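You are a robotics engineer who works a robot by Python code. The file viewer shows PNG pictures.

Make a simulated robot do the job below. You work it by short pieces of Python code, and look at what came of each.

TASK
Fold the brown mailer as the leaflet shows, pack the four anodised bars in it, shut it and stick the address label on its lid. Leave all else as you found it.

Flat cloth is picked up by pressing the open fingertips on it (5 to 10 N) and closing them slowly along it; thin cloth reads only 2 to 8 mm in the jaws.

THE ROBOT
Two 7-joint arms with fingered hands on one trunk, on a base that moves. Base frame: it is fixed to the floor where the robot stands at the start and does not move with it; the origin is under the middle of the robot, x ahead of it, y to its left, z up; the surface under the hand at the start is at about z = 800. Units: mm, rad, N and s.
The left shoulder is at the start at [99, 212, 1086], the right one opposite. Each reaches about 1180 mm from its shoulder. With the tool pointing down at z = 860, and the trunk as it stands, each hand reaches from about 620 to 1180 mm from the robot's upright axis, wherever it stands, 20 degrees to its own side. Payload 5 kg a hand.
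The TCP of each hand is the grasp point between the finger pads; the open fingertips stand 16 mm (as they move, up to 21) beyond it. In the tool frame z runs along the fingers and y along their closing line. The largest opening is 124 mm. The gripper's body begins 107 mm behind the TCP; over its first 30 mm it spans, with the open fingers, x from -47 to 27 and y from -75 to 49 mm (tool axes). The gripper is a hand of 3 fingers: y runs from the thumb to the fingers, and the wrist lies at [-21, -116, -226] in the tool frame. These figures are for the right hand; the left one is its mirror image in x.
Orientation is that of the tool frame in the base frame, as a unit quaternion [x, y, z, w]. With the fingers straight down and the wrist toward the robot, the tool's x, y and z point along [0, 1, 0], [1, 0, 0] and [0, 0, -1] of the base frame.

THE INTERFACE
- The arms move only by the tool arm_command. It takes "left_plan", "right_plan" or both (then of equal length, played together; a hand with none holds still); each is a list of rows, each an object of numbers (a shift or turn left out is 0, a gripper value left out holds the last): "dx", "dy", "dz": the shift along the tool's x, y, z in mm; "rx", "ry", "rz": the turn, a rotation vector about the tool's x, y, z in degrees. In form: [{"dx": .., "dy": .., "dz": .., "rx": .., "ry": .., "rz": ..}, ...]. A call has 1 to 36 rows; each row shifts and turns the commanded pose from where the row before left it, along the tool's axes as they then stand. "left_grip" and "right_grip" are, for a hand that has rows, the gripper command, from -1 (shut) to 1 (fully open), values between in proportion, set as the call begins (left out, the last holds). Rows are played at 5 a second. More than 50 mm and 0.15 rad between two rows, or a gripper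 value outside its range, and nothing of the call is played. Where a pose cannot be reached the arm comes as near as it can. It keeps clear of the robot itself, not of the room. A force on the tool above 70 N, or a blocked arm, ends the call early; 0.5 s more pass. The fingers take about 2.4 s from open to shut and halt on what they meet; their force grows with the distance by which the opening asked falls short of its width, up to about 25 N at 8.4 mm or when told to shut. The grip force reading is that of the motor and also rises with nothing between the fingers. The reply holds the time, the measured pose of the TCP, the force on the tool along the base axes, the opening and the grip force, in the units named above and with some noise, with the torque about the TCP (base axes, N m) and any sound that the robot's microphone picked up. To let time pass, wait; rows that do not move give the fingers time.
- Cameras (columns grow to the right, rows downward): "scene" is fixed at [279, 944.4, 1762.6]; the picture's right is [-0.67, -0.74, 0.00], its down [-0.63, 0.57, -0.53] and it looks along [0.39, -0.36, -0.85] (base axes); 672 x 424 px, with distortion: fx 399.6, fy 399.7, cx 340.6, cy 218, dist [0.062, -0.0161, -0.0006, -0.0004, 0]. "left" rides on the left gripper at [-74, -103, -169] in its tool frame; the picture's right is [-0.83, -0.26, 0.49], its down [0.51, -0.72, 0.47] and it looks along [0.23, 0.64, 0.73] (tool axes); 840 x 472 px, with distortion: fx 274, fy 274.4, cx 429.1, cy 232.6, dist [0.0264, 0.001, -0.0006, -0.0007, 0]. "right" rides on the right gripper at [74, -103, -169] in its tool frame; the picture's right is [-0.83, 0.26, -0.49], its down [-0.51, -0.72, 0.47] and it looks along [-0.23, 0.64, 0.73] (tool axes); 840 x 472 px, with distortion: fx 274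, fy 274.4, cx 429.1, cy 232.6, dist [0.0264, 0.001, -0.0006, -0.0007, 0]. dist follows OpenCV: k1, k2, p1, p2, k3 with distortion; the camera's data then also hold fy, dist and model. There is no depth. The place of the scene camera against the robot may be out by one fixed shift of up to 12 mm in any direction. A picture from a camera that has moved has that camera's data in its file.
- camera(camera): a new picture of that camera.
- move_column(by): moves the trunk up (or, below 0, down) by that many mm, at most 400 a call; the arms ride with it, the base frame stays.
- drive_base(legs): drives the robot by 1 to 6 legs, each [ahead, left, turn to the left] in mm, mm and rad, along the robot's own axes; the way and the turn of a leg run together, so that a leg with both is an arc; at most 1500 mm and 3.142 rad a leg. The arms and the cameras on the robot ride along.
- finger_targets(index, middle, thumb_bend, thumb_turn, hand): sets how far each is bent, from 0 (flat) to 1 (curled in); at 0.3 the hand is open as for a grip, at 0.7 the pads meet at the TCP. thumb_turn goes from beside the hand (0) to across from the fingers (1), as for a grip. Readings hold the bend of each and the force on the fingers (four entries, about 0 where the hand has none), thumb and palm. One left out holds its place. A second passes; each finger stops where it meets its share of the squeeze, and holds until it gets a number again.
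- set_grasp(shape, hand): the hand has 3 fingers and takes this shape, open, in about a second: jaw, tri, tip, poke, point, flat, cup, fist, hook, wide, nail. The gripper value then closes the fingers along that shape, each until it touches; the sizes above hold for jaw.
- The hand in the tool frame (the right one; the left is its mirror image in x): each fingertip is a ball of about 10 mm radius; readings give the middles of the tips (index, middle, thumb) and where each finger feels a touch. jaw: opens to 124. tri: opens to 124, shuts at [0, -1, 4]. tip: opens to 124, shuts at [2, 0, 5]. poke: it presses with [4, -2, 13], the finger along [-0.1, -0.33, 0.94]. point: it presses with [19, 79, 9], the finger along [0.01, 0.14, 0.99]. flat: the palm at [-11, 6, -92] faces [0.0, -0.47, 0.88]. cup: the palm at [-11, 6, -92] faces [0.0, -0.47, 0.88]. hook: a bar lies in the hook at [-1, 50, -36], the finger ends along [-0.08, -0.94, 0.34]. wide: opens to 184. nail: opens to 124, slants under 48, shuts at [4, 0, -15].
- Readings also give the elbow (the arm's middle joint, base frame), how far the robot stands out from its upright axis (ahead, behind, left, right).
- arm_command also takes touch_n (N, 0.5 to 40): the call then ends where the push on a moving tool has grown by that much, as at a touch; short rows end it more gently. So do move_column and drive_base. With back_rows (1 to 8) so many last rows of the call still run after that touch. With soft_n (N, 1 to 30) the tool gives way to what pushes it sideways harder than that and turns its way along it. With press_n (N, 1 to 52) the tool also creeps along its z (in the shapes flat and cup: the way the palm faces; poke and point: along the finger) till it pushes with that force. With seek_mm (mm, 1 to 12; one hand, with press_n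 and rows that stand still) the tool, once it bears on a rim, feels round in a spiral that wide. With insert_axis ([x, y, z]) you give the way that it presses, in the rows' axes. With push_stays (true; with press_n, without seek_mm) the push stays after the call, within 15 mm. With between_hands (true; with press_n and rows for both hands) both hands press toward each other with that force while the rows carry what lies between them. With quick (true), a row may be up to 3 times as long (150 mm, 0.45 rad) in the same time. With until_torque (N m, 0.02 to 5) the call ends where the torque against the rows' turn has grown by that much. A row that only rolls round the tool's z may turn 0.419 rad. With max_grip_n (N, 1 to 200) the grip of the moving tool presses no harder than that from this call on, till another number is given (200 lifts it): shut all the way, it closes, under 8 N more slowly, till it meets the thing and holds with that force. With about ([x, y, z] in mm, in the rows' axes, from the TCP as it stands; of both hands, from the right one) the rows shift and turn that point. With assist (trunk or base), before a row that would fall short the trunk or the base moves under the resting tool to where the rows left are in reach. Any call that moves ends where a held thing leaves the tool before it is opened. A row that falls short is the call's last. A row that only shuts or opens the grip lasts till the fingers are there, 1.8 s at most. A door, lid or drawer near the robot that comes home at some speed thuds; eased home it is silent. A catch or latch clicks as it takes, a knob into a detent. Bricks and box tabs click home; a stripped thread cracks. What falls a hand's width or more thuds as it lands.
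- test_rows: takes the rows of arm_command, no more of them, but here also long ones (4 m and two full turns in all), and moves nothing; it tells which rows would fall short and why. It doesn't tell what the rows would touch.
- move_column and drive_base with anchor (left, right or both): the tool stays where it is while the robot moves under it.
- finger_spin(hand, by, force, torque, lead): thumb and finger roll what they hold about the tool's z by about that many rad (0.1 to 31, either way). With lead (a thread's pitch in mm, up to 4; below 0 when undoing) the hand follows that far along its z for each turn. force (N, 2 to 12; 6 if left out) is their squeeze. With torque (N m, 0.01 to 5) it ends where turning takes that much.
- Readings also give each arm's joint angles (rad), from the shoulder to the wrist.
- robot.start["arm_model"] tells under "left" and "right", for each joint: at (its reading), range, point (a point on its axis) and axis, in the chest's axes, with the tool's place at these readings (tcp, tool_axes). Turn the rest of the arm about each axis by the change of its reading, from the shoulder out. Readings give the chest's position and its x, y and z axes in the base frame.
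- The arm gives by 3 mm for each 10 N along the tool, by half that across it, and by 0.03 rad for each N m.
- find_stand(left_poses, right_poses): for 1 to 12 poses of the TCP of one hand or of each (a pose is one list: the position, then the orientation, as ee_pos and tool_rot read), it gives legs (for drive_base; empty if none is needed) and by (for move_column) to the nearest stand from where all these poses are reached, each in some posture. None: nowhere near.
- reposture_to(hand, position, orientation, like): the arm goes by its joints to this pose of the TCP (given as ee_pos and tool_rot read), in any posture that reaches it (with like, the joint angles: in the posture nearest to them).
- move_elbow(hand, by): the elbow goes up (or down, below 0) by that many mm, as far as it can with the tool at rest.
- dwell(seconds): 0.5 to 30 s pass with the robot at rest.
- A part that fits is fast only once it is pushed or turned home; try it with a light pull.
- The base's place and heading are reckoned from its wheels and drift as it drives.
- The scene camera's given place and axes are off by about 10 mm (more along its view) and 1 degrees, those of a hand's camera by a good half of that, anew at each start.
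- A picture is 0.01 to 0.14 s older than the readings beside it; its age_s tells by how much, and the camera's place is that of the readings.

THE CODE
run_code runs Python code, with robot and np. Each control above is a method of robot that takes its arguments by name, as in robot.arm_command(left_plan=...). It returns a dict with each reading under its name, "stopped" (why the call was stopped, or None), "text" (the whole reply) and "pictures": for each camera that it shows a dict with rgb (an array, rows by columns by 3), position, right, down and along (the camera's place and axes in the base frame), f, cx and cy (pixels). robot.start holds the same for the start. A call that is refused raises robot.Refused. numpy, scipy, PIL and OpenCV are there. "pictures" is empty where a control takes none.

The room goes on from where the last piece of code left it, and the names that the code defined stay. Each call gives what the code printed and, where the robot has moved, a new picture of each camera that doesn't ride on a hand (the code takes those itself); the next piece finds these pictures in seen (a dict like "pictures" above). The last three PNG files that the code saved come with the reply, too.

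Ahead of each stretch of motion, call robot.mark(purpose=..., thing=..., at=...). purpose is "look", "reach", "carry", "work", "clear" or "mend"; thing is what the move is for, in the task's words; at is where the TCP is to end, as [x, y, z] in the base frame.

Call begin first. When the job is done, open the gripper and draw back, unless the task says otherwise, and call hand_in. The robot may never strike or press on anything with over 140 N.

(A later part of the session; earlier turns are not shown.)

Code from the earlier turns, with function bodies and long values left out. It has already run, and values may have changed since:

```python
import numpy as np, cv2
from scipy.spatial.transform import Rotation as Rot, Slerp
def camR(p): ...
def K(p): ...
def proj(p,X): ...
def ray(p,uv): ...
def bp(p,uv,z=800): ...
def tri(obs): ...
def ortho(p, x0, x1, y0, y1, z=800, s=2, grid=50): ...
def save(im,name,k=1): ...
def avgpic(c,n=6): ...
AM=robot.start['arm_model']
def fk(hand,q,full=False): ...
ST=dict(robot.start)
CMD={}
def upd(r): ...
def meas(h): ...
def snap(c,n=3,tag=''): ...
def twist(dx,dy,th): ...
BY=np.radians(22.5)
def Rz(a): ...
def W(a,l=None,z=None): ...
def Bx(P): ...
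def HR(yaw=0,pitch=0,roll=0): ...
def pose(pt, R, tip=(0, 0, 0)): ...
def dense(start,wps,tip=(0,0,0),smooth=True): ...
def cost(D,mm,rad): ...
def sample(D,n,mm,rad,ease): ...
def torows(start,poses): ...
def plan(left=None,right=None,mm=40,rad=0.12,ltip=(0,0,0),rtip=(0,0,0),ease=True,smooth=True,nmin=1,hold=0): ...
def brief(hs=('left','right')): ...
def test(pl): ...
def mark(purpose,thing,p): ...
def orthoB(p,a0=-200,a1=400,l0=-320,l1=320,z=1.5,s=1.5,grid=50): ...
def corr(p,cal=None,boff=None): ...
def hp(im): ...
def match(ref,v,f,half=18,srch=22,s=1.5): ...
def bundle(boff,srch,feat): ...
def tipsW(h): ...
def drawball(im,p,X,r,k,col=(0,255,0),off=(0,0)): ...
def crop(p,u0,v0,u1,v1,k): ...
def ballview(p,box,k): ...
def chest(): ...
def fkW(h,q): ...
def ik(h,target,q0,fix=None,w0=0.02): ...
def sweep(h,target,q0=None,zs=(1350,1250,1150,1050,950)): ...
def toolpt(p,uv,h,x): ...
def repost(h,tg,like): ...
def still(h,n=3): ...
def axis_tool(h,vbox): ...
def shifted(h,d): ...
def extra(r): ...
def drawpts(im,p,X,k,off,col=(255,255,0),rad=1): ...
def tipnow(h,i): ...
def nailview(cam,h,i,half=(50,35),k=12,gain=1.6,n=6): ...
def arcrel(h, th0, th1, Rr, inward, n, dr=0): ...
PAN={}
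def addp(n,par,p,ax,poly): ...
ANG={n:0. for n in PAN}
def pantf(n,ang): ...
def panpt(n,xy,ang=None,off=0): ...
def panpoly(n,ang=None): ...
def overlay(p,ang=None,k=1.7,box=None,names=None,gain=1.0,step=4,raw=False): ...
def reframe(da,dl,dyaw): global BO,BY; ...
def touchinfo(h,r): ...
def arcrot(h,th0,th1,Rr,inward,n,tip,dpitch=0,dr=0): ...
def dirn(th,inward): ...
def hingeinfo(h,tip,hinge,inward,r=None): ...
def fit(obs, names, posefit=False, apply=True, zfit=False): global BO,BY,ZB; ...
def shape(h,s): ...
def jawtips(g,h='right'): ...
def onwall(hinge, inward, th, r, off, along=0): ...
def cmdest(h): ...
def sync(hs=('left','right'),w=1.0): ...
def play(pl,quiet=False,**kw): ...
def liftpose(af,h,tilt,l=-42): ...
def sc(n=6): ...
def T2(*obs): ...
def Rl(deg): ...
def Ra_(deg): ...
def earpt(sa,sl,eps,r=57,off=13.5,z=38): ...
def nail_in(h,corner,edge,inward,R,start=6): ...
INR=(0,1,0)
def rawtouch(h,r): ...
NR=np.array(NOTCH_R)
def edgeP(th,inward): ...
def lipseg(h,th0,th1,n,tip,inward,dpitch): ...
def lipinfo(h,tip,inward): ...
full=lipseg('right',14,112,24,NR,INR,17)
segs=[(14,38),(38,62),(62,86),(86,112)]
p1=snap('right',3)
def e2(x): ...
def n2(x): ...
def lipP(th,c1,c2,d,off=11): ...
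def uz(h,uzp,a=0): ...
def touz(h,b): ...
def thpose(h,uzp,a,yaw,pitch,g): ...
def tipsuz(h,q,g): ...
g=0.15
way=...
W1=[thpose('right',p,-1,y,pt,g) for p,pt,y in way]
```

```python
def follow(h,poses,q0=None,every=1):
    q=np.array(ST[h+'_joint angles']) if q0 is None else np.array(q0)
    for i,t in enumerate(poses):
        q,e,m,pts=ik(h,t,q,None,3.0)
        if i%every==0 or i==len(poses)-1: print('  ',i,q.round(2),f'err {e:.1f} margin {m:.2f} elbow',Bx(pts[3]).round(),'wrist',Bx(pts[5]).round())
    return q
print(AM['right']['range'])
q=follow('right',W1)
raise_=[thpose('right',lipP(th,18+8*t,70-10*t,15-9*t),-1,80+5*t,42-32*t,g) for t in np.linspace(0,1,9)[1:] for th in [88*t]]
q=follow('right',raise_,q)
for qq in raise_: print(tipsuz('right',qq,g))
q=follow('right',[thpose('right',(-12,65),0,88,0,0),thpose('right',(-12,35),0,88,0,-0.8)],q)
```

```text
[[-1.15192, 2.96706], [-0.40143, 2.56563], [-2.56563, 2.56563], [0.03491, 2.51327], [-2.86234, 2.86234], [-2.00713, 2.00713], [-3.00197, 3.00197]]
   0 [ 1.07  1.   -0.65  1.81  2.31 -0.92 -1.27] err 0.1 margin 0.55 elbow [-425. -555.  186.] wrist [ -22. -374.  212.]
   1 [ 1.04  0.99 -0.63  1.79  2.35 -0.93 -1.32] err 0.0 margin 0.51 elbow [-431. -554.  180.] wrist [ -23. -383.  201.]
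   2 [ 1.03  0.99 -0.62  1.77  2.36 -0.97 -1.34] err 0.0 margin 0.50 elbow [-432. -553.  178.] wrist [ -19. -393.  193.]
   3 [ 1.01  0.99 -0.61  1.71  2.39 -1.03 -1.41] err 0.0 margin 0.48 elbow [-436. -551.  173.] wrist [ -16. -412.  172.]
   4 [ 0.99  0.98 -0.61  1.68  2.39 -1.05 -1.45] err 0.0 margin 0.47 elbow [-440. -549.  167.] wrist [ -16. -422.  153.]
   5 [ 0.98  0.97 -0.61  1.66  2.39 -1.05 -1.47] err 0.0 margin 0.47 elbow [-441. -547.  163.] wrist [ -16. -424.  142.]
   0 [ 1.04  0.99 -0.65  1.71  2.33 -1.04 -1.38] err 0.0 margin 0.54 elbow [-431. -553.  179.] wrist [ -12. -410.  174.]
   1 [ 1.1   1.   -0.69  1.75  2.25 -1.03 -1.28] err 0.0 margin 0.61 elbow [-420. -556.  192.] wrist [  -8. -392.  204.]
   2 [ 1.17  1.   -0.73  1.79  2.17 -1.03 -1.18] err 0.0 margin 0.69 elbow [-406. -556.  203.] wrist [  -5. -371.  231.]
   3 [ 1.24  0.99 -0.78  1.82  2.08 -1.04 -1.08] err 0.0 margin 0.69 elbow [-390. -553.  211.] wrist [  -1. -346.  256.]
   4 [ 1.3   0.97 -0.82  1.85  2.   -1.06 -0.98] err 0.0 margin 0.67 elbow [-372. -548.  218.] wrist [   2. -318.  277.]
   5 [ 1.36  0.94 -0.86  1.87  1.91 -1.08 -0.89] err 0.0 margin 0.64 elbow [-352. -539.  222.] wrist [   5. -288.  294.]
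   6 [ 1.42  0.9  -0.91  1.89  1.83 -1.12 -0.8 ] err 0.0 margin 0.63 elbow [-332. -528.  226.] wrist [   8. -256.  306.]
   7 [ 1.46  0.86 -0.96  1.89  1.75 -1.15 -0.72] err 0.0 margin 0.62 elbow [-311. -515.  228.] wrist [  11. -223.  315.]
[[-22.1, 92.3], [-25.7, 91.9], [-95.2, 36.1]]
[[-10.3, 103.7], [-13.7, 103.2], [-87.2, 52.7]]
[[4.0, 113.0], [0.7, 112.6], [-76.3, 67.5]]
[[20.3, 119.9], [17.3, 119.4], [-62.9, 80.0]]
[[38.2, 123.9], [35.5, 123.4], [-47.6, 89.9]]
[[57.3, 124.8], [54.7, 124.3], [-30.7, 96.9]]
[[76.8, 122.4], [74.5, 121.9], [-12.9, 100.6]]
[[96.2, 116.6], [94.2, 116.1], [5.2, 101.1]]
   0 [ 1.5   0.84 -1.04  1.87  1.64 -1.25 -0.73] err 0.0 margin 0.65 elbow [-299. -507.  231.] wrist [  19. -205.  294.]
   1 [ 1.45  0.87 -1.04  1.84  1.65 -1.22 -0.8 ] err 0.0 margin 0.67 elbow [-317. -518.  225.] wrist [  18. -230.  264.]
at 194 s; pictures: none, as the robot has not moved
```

```python
TB=jawtips(g)[2]
way=[((-55,81.5),38,77),((-60,77),42,78),(lipP(0,31,85,66),42,79),(lipP(0,26,79,42),40,80),(lipP(0,21,73,24),39,80),(lipP(0,18,70,15),38,80)]
W1=[thpose('right',p,-1,y,pt,g) for p,pt,y in way]
mark('work','right side wall of the mailer',W1[-1][0])
pl=plan(right=W1,rtip=TB,mm=9,rad=0.1)
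print(len(pl['right']))
r=play(pl,touch_n=None) if False else play(pl)
rawtouch('right',r); touchinfo('right',r)
p1=snap('right',3); save(overlay(p1,k=1.7,ang={**ANG,'brR':18,'inR':70}),'b.png')
```

```text
15
  >> left_still pressing with: 22 | left_touch: [[-7.3, 9.1, 14.6], -, -] | right_touch: [-, -, [1.8, -37.3, 8.0]]
R t=197.8 tcp[   6.3 -186.    49.2] err[ 1.5 -1.1 -0.6] 0.7deg F[ 0.8 -0.4  0.2] gap 70.8 ff[0.1, 0.0, 0.0, 0.0, 0.5, 0.0]
   tips[[5.2, -146.5, 72.9], [29.1, -150.8, 73.8], [0.7, -220.6, 17.0]] q[1.063, 1.014, -0.728, 1.674, 2.396, -1.005, -1.466] elb[-429. -559.  190.]
   right_finger forces: [0.1, 0.0, 0.0, 0.0, 0.5, 0.0]
   right_touch: [-, -, [1.8, -37.3, 8.0]]
  touch right 2 rel ball (box axes) [-0.3 11.2  2.6] at [   0.4 -209.5   19.7]
at 198 s; pictures: scene, b.png
```

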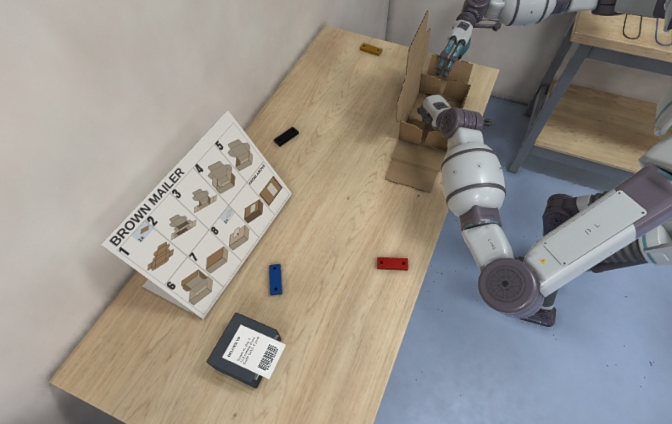

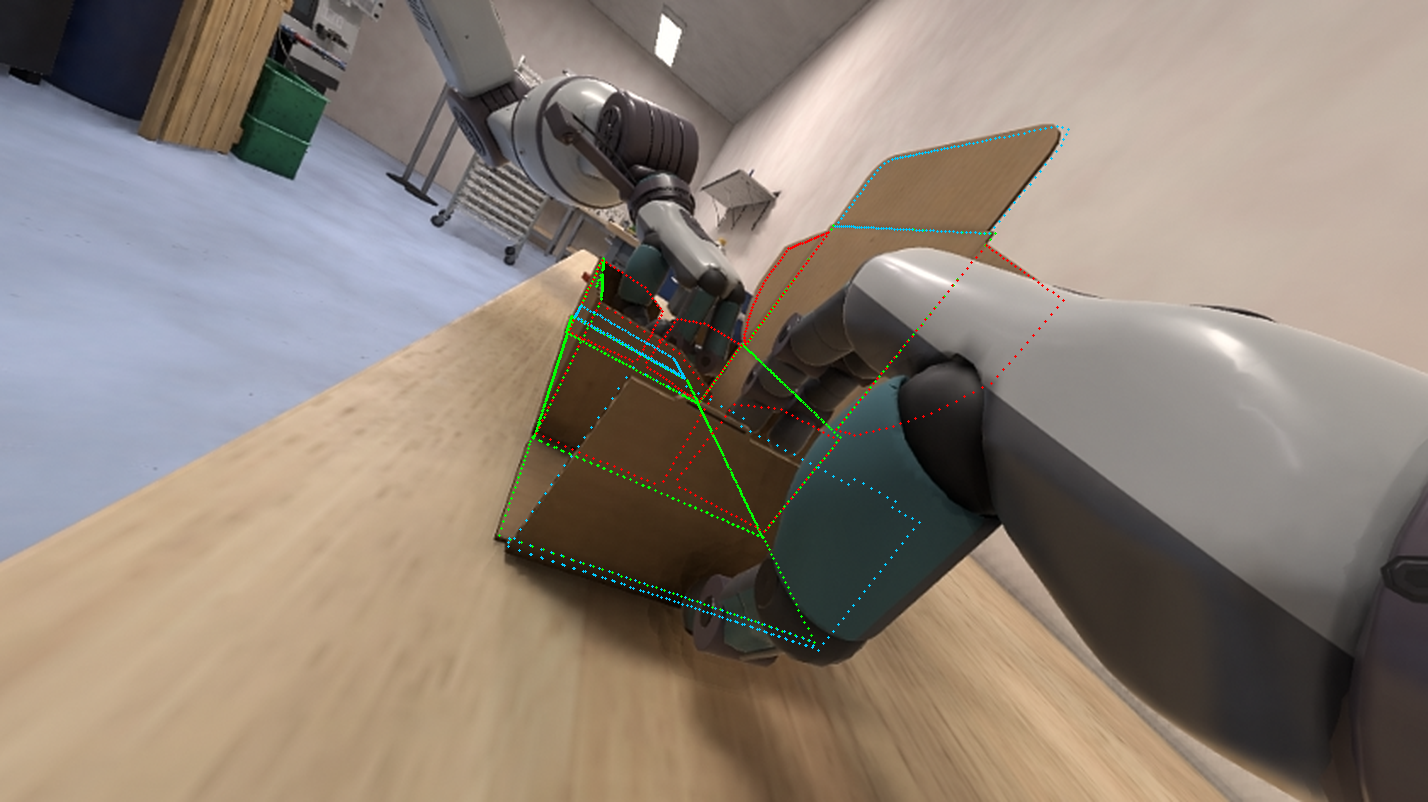

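```python
def polar(h,tip):
    p,R=meas(h); c=touz(h,Bx(p+R@tip))-np.array([0,1.3]); ph=np.degrees(np.arctan2(c[1],-c[0]))
    F=np.array(ST[h+'_contact_force'])@Rz(BY); s=1 if h=='right' else -1; F2=np.array([s*F[1],F[2]])
    Fr=F2@e2(ph); Ft=F2@n2(ph)
    print(f'  polar {ph:.1f} R {np.linalg.norm(c):.1f} Fr {Fr:.2f} Ft {Ft:.2f} gap {ST[h+"_finger_gap"]} ff {ST[h+"_finger forces"]}'); return ph,np.linalg.norm(c),Fr,Ft
mark('work','right side wall of the mailer',W(5,-75,110))
r=play({'right':[shifted('right',(0,2.5,0)),shifted('right',(0,5,0))]*1+[shifted('right',(0,5,0))]},quiet=True,press_n=5.5,insert_axis=axis_tool('right',INR))
ph,Rr,Fr,Ft=polar('right',TB); rawtouch('right',r)
ps=arcrot('right',ph,ph+20,Rr,INR,6,TB,dpitch=8,dr=0.3)
r=play({'right':ps},quiet=True,press_n=5.5,insert_axis=axis_tool('right',dirn(ph+6,INR)))
ph,Rr,Fr,Ft=polar('right',TB); rawtouch('right',r); touchinfo('right',r)
p1=snap('right',3); save(overlay(p1,k=1.7,ang={**ANG,'sideR':21,'brR':8,'inR':90}),'b.png')
```

```text
polar 9.6 R 98.4 Fr 4.31 Ft 0.32 gap 73.4 ff [0.1, 0.0, 0.0, 0.1, 3.0, 0.1]
   right_finger forces: [0.1, 0.0, 0.0, 0.1, 3.0, 0.1]
   right_touch: [-, -, [0.7, -41.6, 8.7]]
  polar 29.8 R 97.0 Fr 2.18 Ft 1.48 gap 71.6 ff [0.1, 0.1, 0.0, 0.0, 2.6, 0.0]
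   right_finger forces: [0.1, 0.1, 0.0, 0.0, 2.6, 0.0]
   right_touch: [-, -, [0.7, -42.0, 10.9]]
  touch right 2 rel ball (box axes) [ 1.1  8.1 -3.9] at [   0.8 -195.2   45.6]
at 200 s; pictures: scene, b.png
```

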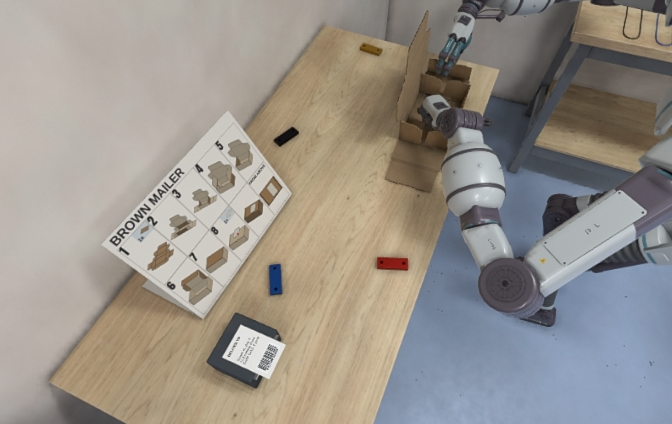

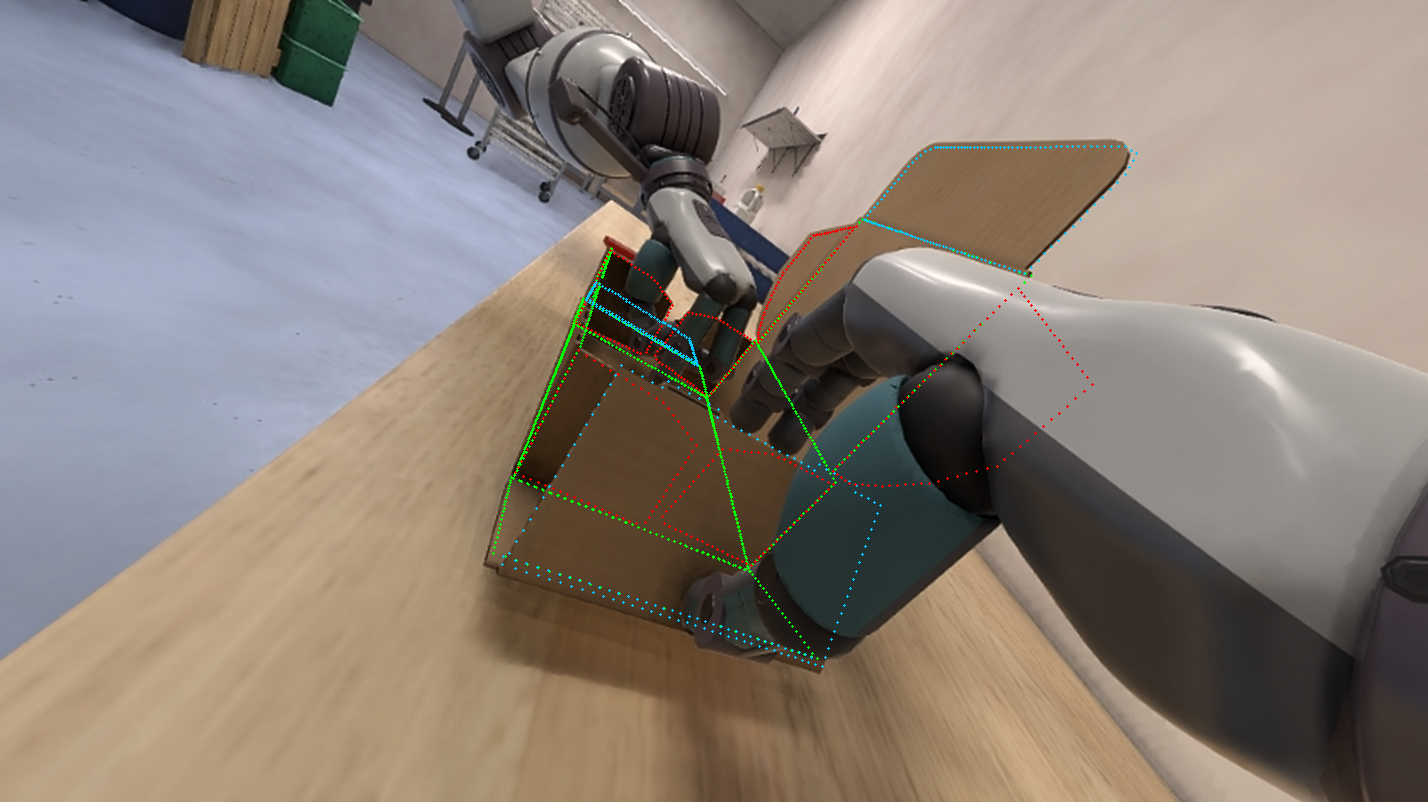

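```python
for tgt in (52,74,94):
    ps=arcrot('right',ph,tgt,Rr,INR,6,TB,dpitch=7,dr=0.3)
    r=play({'right':ps},quiet=True,press_n=6,insert_axis=axis_tool('right',dirn((ph+tgt)/2-3,INR)))
    ph,Rr,Fr,Ft=polar('right',TB); rawtouch('right',r); touchinfo('right',r)
    if r['stopped'] or Fr<1 or Rr<88: print('check'); break
brief(['right'])
p1=snap('right',3); save(overlay(p1,k=1.7,ang={**ANG,'sideR':86,'brR':8,'inR':88}),'b.png')
p2=snap('left',3); save(overlay(p2,k=1.7,ang={**ANG,'sideR':86,'brR':8,'inR':88}),'a.png')
```

```text
polar 51.6 R 98.9 Fr 5.00 Ft 1.80 gap 71.6 ff [0.0, 0.0, 0.0, 0.0, 5.3, 0.0]
   right_finger forces: [0.0, 0.0, 0.0, 0.0, 5.3, 0.0]
   right_touch: [-, -, [3.3, -52.4, 15.0]]
  touch right 2 rel ball (box axes) [ -2.4   0.1 -12.9] at [  -2.5 -180.5   66. ]
  polar 75.1 R 101.6 Fr 4.19 Ft 0.96 gap 70.0 ff [0.1, 0.0, 0.0, 0.0, 4.5, 0.0]
   right_finger forces: [0.1, 0.0, 0.0, 0.0, 4.5, 0.0]
   right_touch: [-, -, [5.7, -50.6, 16.1]]
  touch right 2 rel ball (box axes) [ -4.9  -1.9 -13.7] at [  -3.9 -144.5   86.2]
  polar 94.3 R 102.0 Fr 2.59 Ft 1.53 gap 71.8 ff [0.0, 0.0, 0.0, 0.0, 3.4, 0.1]
   right_finger forces: [0.0, 0.0, 0.0, 0.0, 3.4, 0.1]
   right_touch: [-, -, [4.3, -51.8, 15.3]]
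  touch right 2 rel ball (box axes) [ -3.9  -2.6 -12.5] at [  -3.1 -113.8   90.6]
R t=205.6 tcp[  6.5 -66.1 114.4] err[ 0.  -0.3  0.8] 0.0deg F[ 0.5 -1.3  2.7] gap 71.8 ff[0.0, 0.0, 0.0, 0.0, 3.4, 0.1]
   tips[[5.3, -20.0, 115.5], [29.2, -23.3, 118.4], [0.7, -111.2, 103.1]] q[1.492, 0.902, -1.014, 1.96, 1.655, -1.044, -0.654] elb[-318. -527.  243.]
at 206 s; pictures: scene, b.png, a.png
```

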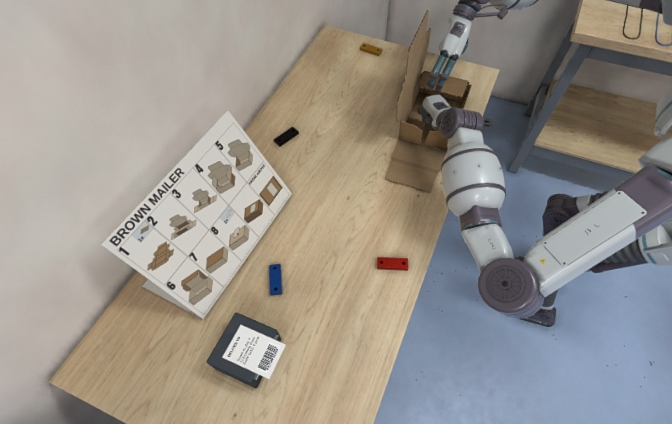

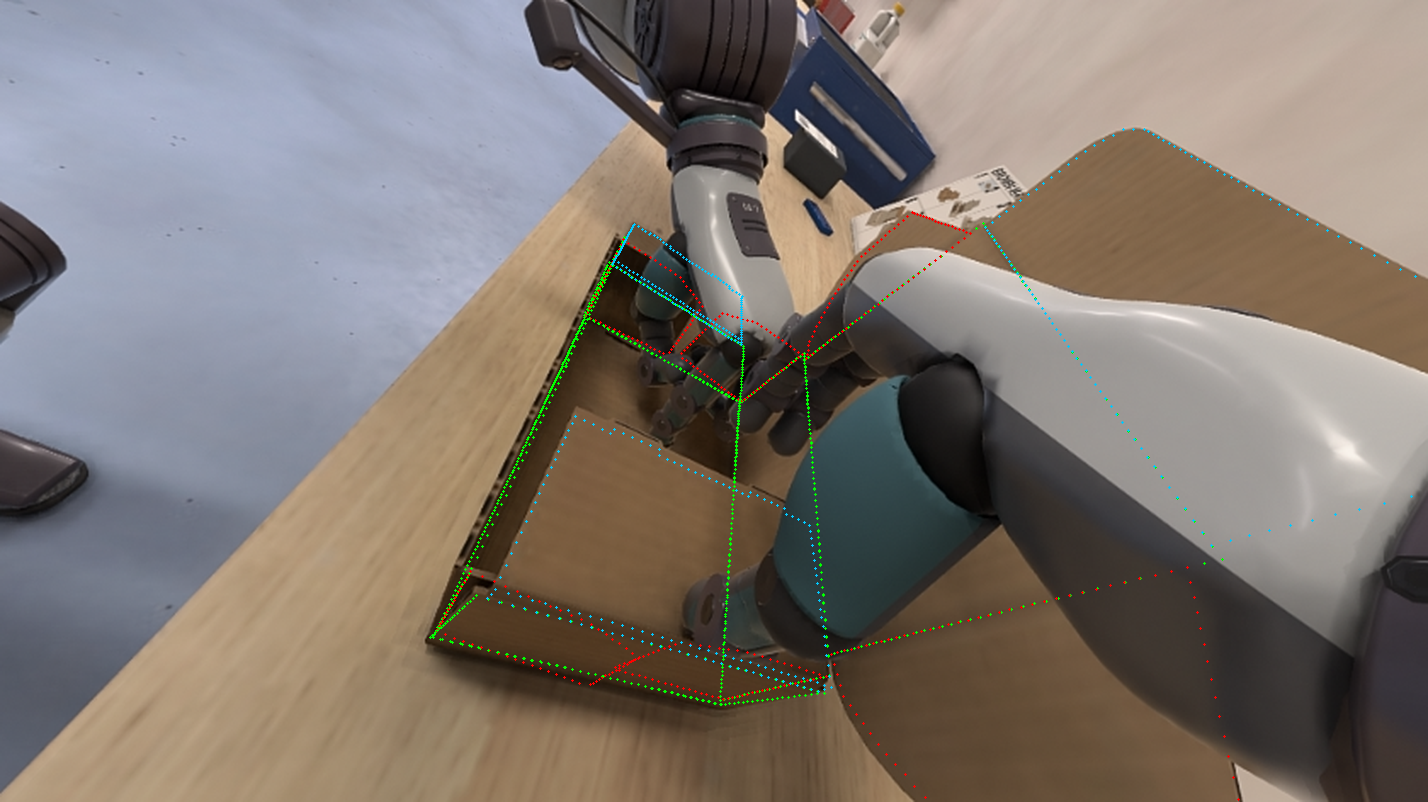

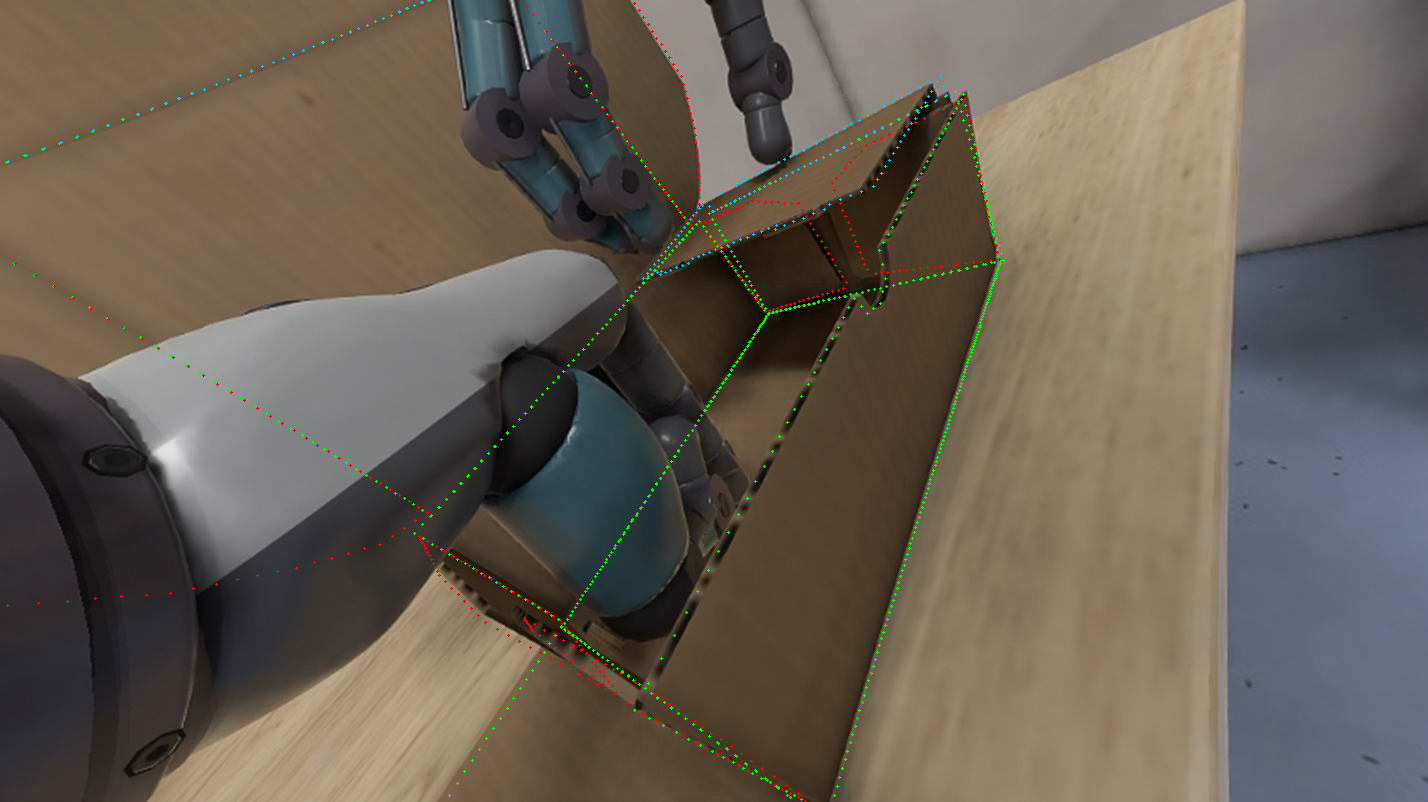

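```python
def g_of(gap): return gap/62-1
def tip_at(h,gap,which):
    T=jawtips(g_of(gap),h)
    return T[2]-np.array([0,0,0.8]) if which=='t' else (T[0]+T[1])/2*np.array([0,1,1])+np.array([0,0,0.3])
def keyrows(h,keys,which,gap0,gap1,n,rate=52.):
    # keys: list of (u,z,a,yaw,pitch) after the present one, evenly spread in time; eased
    s=1 if h=='right' else -1
    p,R=CMD[h]; b=Bx(p+R@tip_at(h,gap0,which)); c=touz(h,b)
    Rb=Rz(BY).T@R; zt=Rb[:,2]; xt=Rb[:,0]
    yaw0=s*(np.degrees(np.arctan2(xt[1],xt[0]))-90); yaw0=(yaw0+180)%360-180
    yd=np.array([np.cos(np.radians(s*yaw0)),np.sin(np.radians(s*yaw0)),0]); pitch0=np.degrees(np.arctan2(zt@yd,-zt[2]))
    K=np.array([(c[0],c[1],b[0],yaw0,pitch0)]+list(keys),float)
    from scipy.interpolate import PchipInterpolator
    f=PchipInterpolator(np.linspace(0,1,len(K)),K)
    out=[];gs=[]
    for i in range(n):
        t=(i+1)/n; k=f(t); gap=gap0+np.clip(gap1-gap0,-rate*0.2*(i+1),rate*0.2*(i+1))
        out.append(pose(uz(h,k[:2],k[2]),HR(s*k[3],k[4]),tip_at(h,gap,which))); gs.append(gap)
    return out,gs,K[0]
def showrows(h,out,gs):
    for q,gp in zip(out,gs): print('  ',round(gp),tipsuz(h,q,g_of(gp)))
out,gs,k0=keyrows('right',[(-4,102.3,0,83,1),(-19,100,-2,86,-9)],'t',71.5,28,6)
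print(k0.round(1)); showrows('right',out,gs)
```

```text
[  7.7 103.    0.5  81.3   9.4]
   61 [[85.8, 111.2], [82.3, 110.7], [4.2, 102.1]]
   51 [[71.9, 106.3], [68.7, 105.8], [0.3, 101.8]]
   40 [[57.5, 102.1], [54.5, 101.6], [-4.0, 101.5]]
   30 [[42.4, 98.6], [39.8, 98.1], [-8.6, 101.0]]
   28 [[35.2, 95.0], [33.0, 94.5], [-13.7, 100.2]]
   28 [[29.3, 91.1], [27.5, 90.6], [-19.1, 99.2]]
at 206 s; pictures: none, as the robot has not moved
```

```python
mark('work','right side wall of the mailer',out[-1][0])
r=play({'right':out},right_grip=g_of(28))
rawtouch('right',r); touchinfo('right',r)
p1=snap('right',3); save(overlay(p1,k=1.7,ang={**ANG,'sideR':73,'brR':10,'inR':106}),'b.png')
p2=snap('left',3); save(overlay(p2,k=3,box=(250,0,650,250),ang={**ANG,'sideR':73,'brR':10,'inR':106}),'a.png')
```

```text
>> left_still pressing with: 22 | left_touch: [[-6.7, 9.3, 15.0], -, -] | right_touch: [[12.9, 14.0, 14.2], [-10.5, 16.1, 14.0], -]
R t=207.3 tcp[  -0.4 -113.3   99. ] err[-0.1 -0.7 -0.4] 0.6deg F[-0.4 -0.5  6.1] gap 26.8 ff[3.2, 2.6, 0.0, 0.0, 0.0, 0.0]
   tips[[-6.9, -97.0, 93.2], [15.4, -94.9, 92.3], [-2.7, -128.3, 100.4]] q[1.614, 0.855, -1.112, 1.894, 1.599, -1.342, -0.62] elb[-285. -516.  270.]
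   right_finger forces: [3.2, 2.6, 0.0, 0.0, 0.0, 0.0]
   right_touch: [[12.9, 14.0, 14.2], [-10.5, 16.1, 14.0], -]
  touch right 0 rel ball (box axes) [ -5.7  -3.7 -10.3] at [ -12.6 -100.7   82.9]
  touch right 1 rel ball (box axes) [-4.5 -5.3 -9.6] at [  10.9 -100.2   82.8]
at 208 s; pictures: scene, b.png, a.png
```

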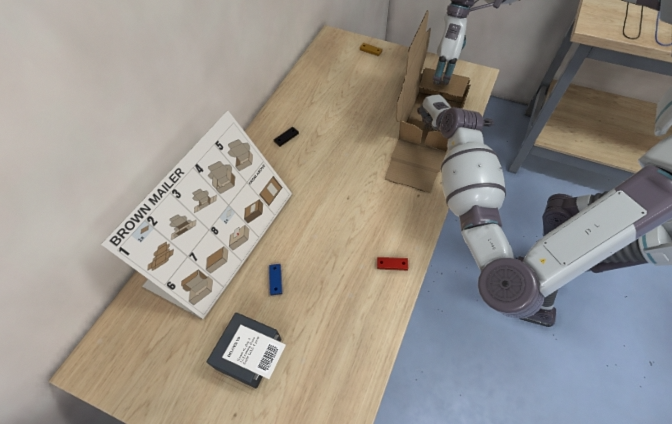

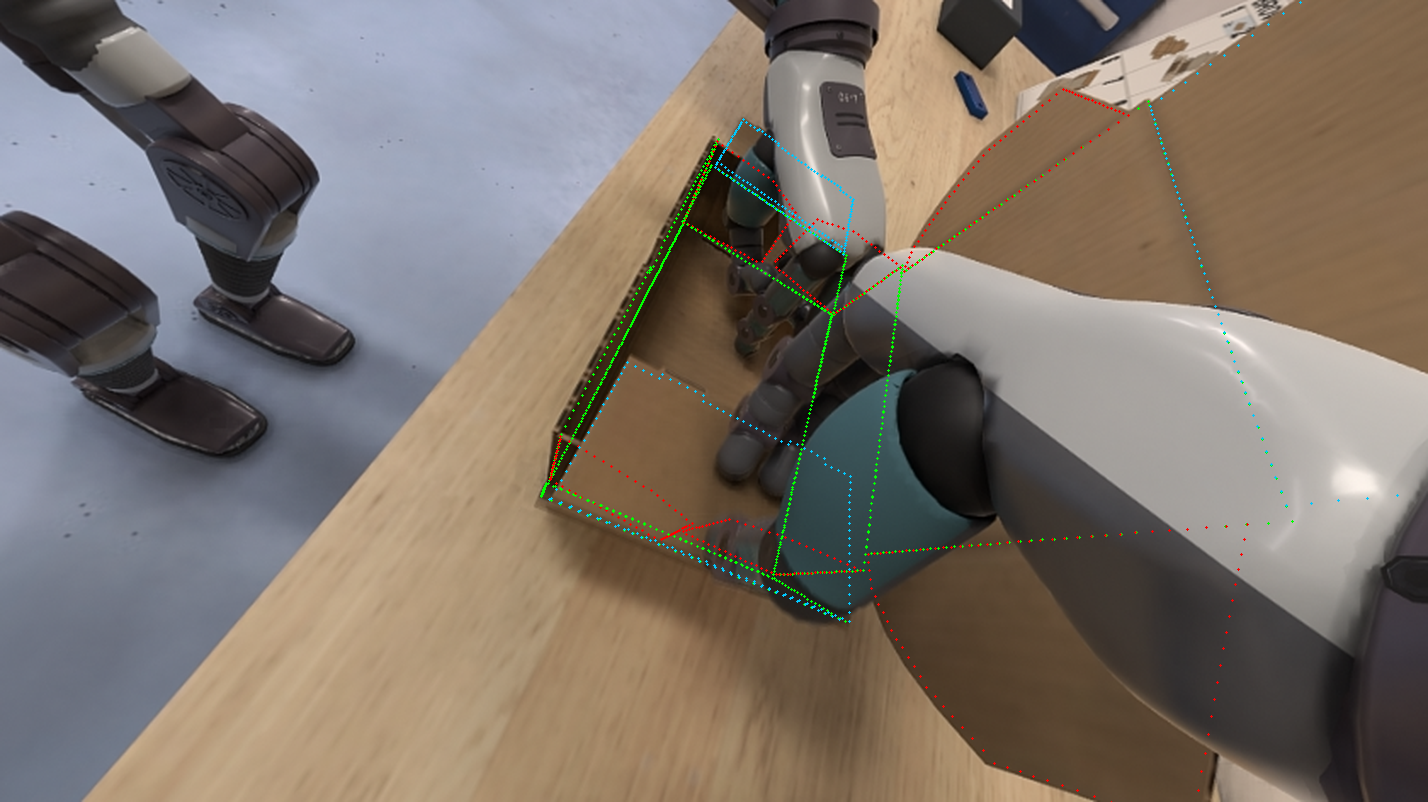

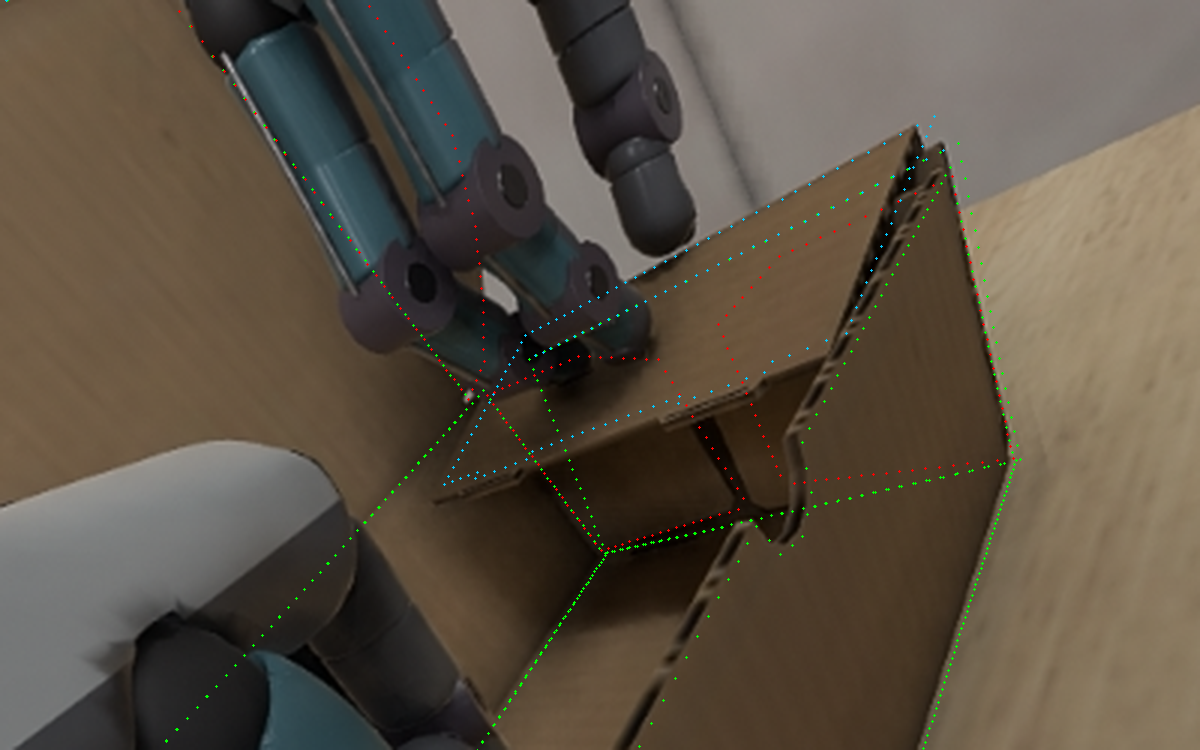

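```python
print(r['text'])
save(np.clip(crop(p1,280,170,560,400,4.5)*1.5,0,255).astype(np.uint8),'b.png')
save(np.clip(crop(p2,380,20,590,200,6)*1.8,0,255).astype(np.uint8),'a.png')
print(PAN['inR'],PAN['brR'],PAN['sideR'])
```

```text
time_s: 207.3
left_ee_pos: [799.1, 96.5, 813.1]
left_tool_rot: [0.831, 0.534, 0.084, 0.131]
left_contact_force: [-4.1, 3.2, 21.5]
left_still pressing with: 22
left_ft_torque: [-0.23, -0.1, -0.04]
left_finger_gap: 0.0
left_gripper_force: 0.0
left_shape: poke
left_bend: [0.69, 0.93, 1.0, 1.0]
left_finger forces: [20.9, 0.1, 0.0, 0.0, 0.1, 0.0]
left_fingertips: [[-3.5, 3.8, 5.4], [12.6, -4.3, -57.0], [-8.0, -4.1, -50.3]]
left_touch: [[-6.7, 9.3, 15.0], -, -]
left_joint angles: [1.199, 0.819, -1.03, 2.126, 0.677, -0.806, 0.394]
left_elbow: [293.6, 456.7, 947.4]
right_ee_pos: [859.1, -42.9, 899.0]
right_tool_rot: [-0.188, 0.979, -0.073, 0.013]
right_contact_force: [-0.2, -0.6, 6.1]
right_ft_torque: [0.09, 0.02, 0.06]
right_finger_gap: 26.8
right_gripper_force: 0.0
right_shape: jaw
right_bend: [0.69, 0.64, 0.62, 1.0]
right_finger forces: [3.2, 2.6, 0.0, 0.0, 0.0, 0.0]
right_fingertips: [[7.5, 16.5, 3.4], [-14.6, 20.2, 3.7], [1.3, -15.2, 0.9]]
right_touch: [[12.9, 14.0, 14.2], [-10.5, 16.1, 14.0], -]
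right_joint angles: [1.614, 0.855, -1.112, 1.894, 1.599, -1.342, -0.62]
right_elbow: [775.5, -528.5, 1070.0]
right joints allow a turn about the tool's z of: [3.142, -2.618]
trunk travel left (down, up): [-402.0, 162.0]
robot x, y, heading: [212.2, -163.3, 0.384]
stands out: [728.0, 271.0, 630.0, 643.0]
chest position: [261.1, -139.1, 1217.1]
chest axes: [[0.806, 0.3307, -0.491], [-0.3798, 0.9251, -0.0004], [0.454, 0.1868, 0.8712]]
('brR', array([   0., -207.,    0.]), array([-1.,  0.,  0.]), array([[ -74. , -207. ,    0. ],
       [ -70.5, -285. ,    0. ],
       [ -53. , -285. ,    0. ],
       [ -52. , -288. ,    0. ],
       [ -28. , -288. ,    0. ],
       [ -27. , -285. ,    0. ],
       [  27. , -285. ,    0. ],
       [  28. , -288. ,    0. ],
       [  52. , -288. ,    0. ],
       [  53. , -285. ,    0. ],
       [  70.5, -285. ,    0. ],
       [  74. , -207. ,    0. ]])) ('sideR', array([   0., -199.,    0.]), array([-1.,  0.,  0.]), array([[ -74., -199.,    0.],
       [ -74., -207.,    0.],
       [  74., -207.,    0.],
       [  74., -199.,    0.]])) ('base', array([   0., -118.,    0.]), array([-1.,  0.,  0.]), array([[ -77.5, -118. ,    0. ],
       [ -77.5, -199. ,    0. ],
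       [  77.5, -199. ,    0. ],
       [  77.5, -118. ,    0. ]]))
at 208 s; pictures: b.png, a.png
```

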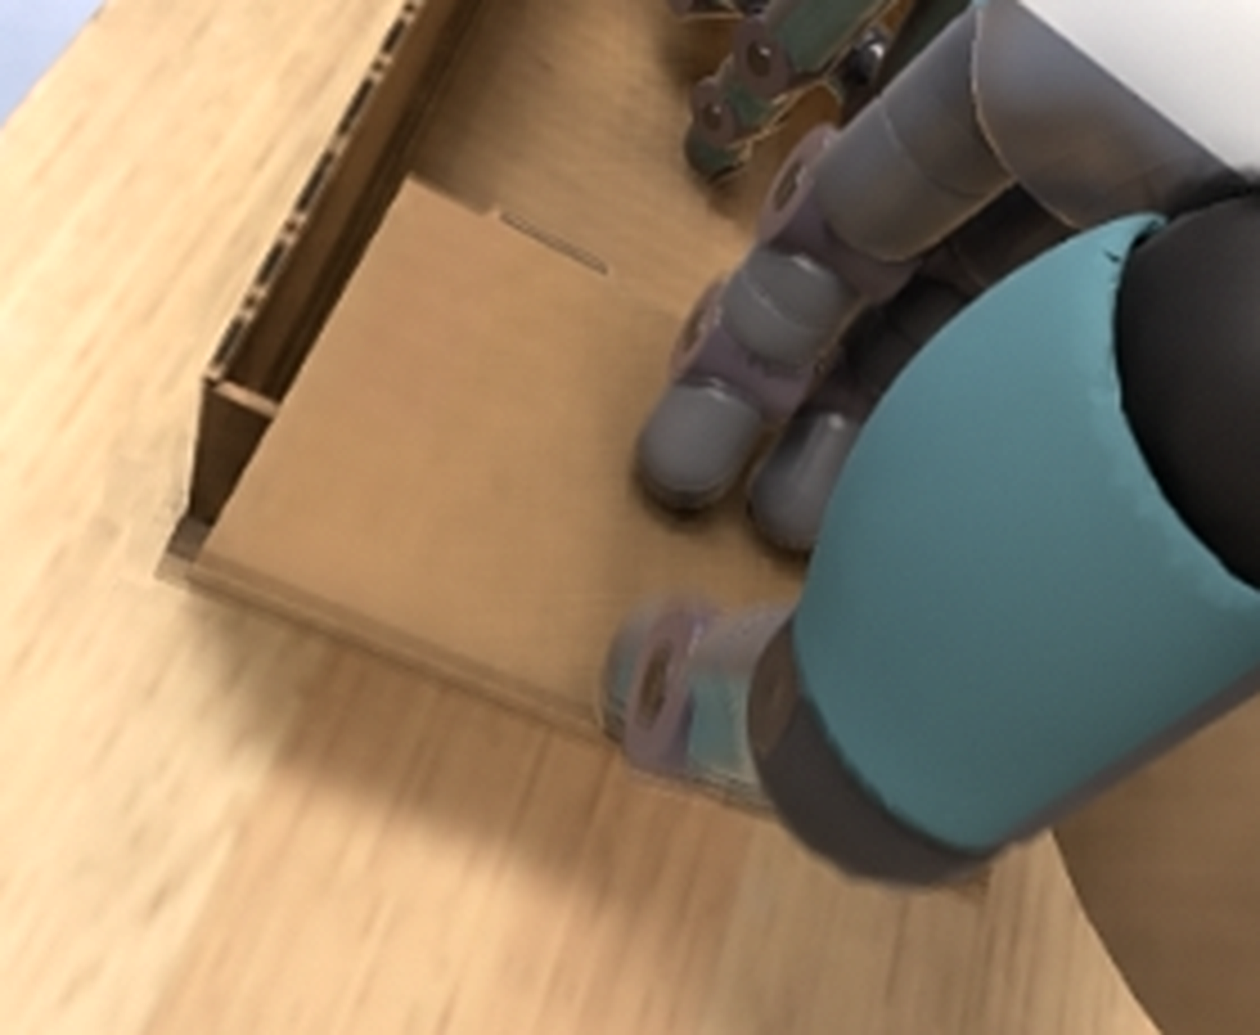

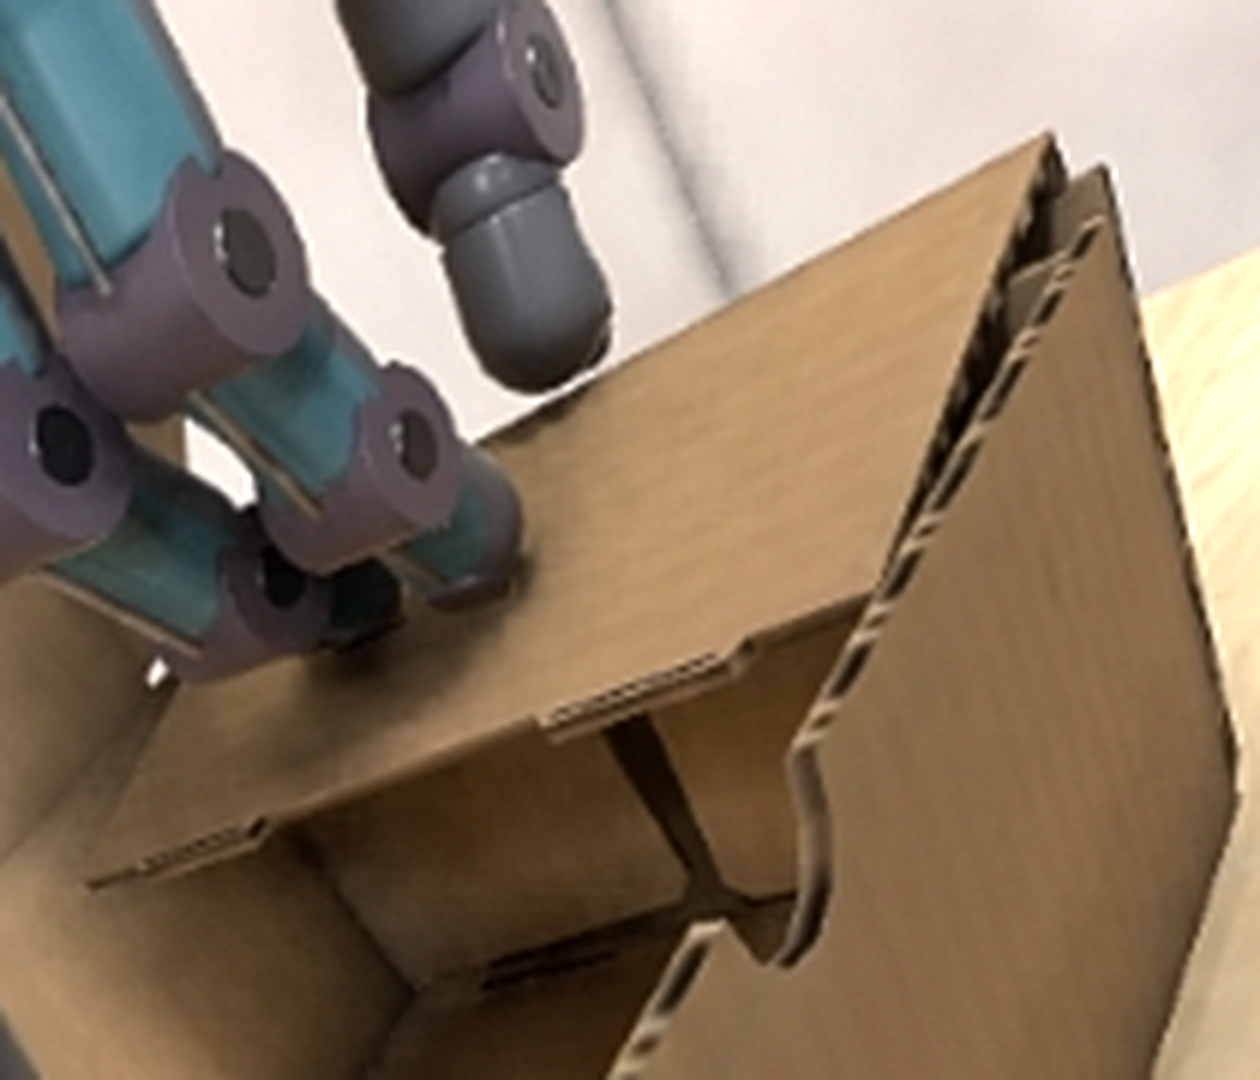

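```python
rr=robot.camera(camera='right'); print(rr['text'][:1500])
r=upd(robot.dwell(seconds=0.5)); brief(['right']); print(ST['right_fingertips'],ST['right_bend']); rawtouch('right',r)
p1=snap('right',4); p2=snap('left',4)
save(np.clip(crop(p1,280,170,560,400,4.5)*1.5,0,255).astype(np.uint8),'b.png')
save(np.clip(crop(p2,380,20,590,200,6)*1.8,0,255).astype(np.uint8),'a.png')
```

```text
taken
R t=208.2 tcp[  -0.4 -113.3   99.5] err[-0.1 -0.3  1.2] 0.5deg F[-0.2  1.   4.3] gap 29.0 ff[2.0, 2.7, 0.1, 0.0, 0.0, 0.1]
   tips[[-7.7, -87.3, 89.9], [16.2, -90.7, 89.7], [-2.2, -138.6, 100.5]] q[1.614, 0.855, -1.11, 1.894, 1.6, -1.342, -0.621] elb[-285. -516.  270.]
[[8.9, 26.6, 5.8], [-15.1, 24.8, 6.2], [0.1, -25.2, 2.7]] [0.58, 0.6, 0.6, 1.0]
   right_mean force: [-0.15, 0.32, 4.44]
   right_finger forces: [2.0, 2.7, 0.1, 0.0, 0.0, 0.1]
   right_touch: [[13.7, 28.5, 17.0], [-14.9, 21.1, 15.8], -]
at 208 s; pictures: scene, b.png, a.png
```

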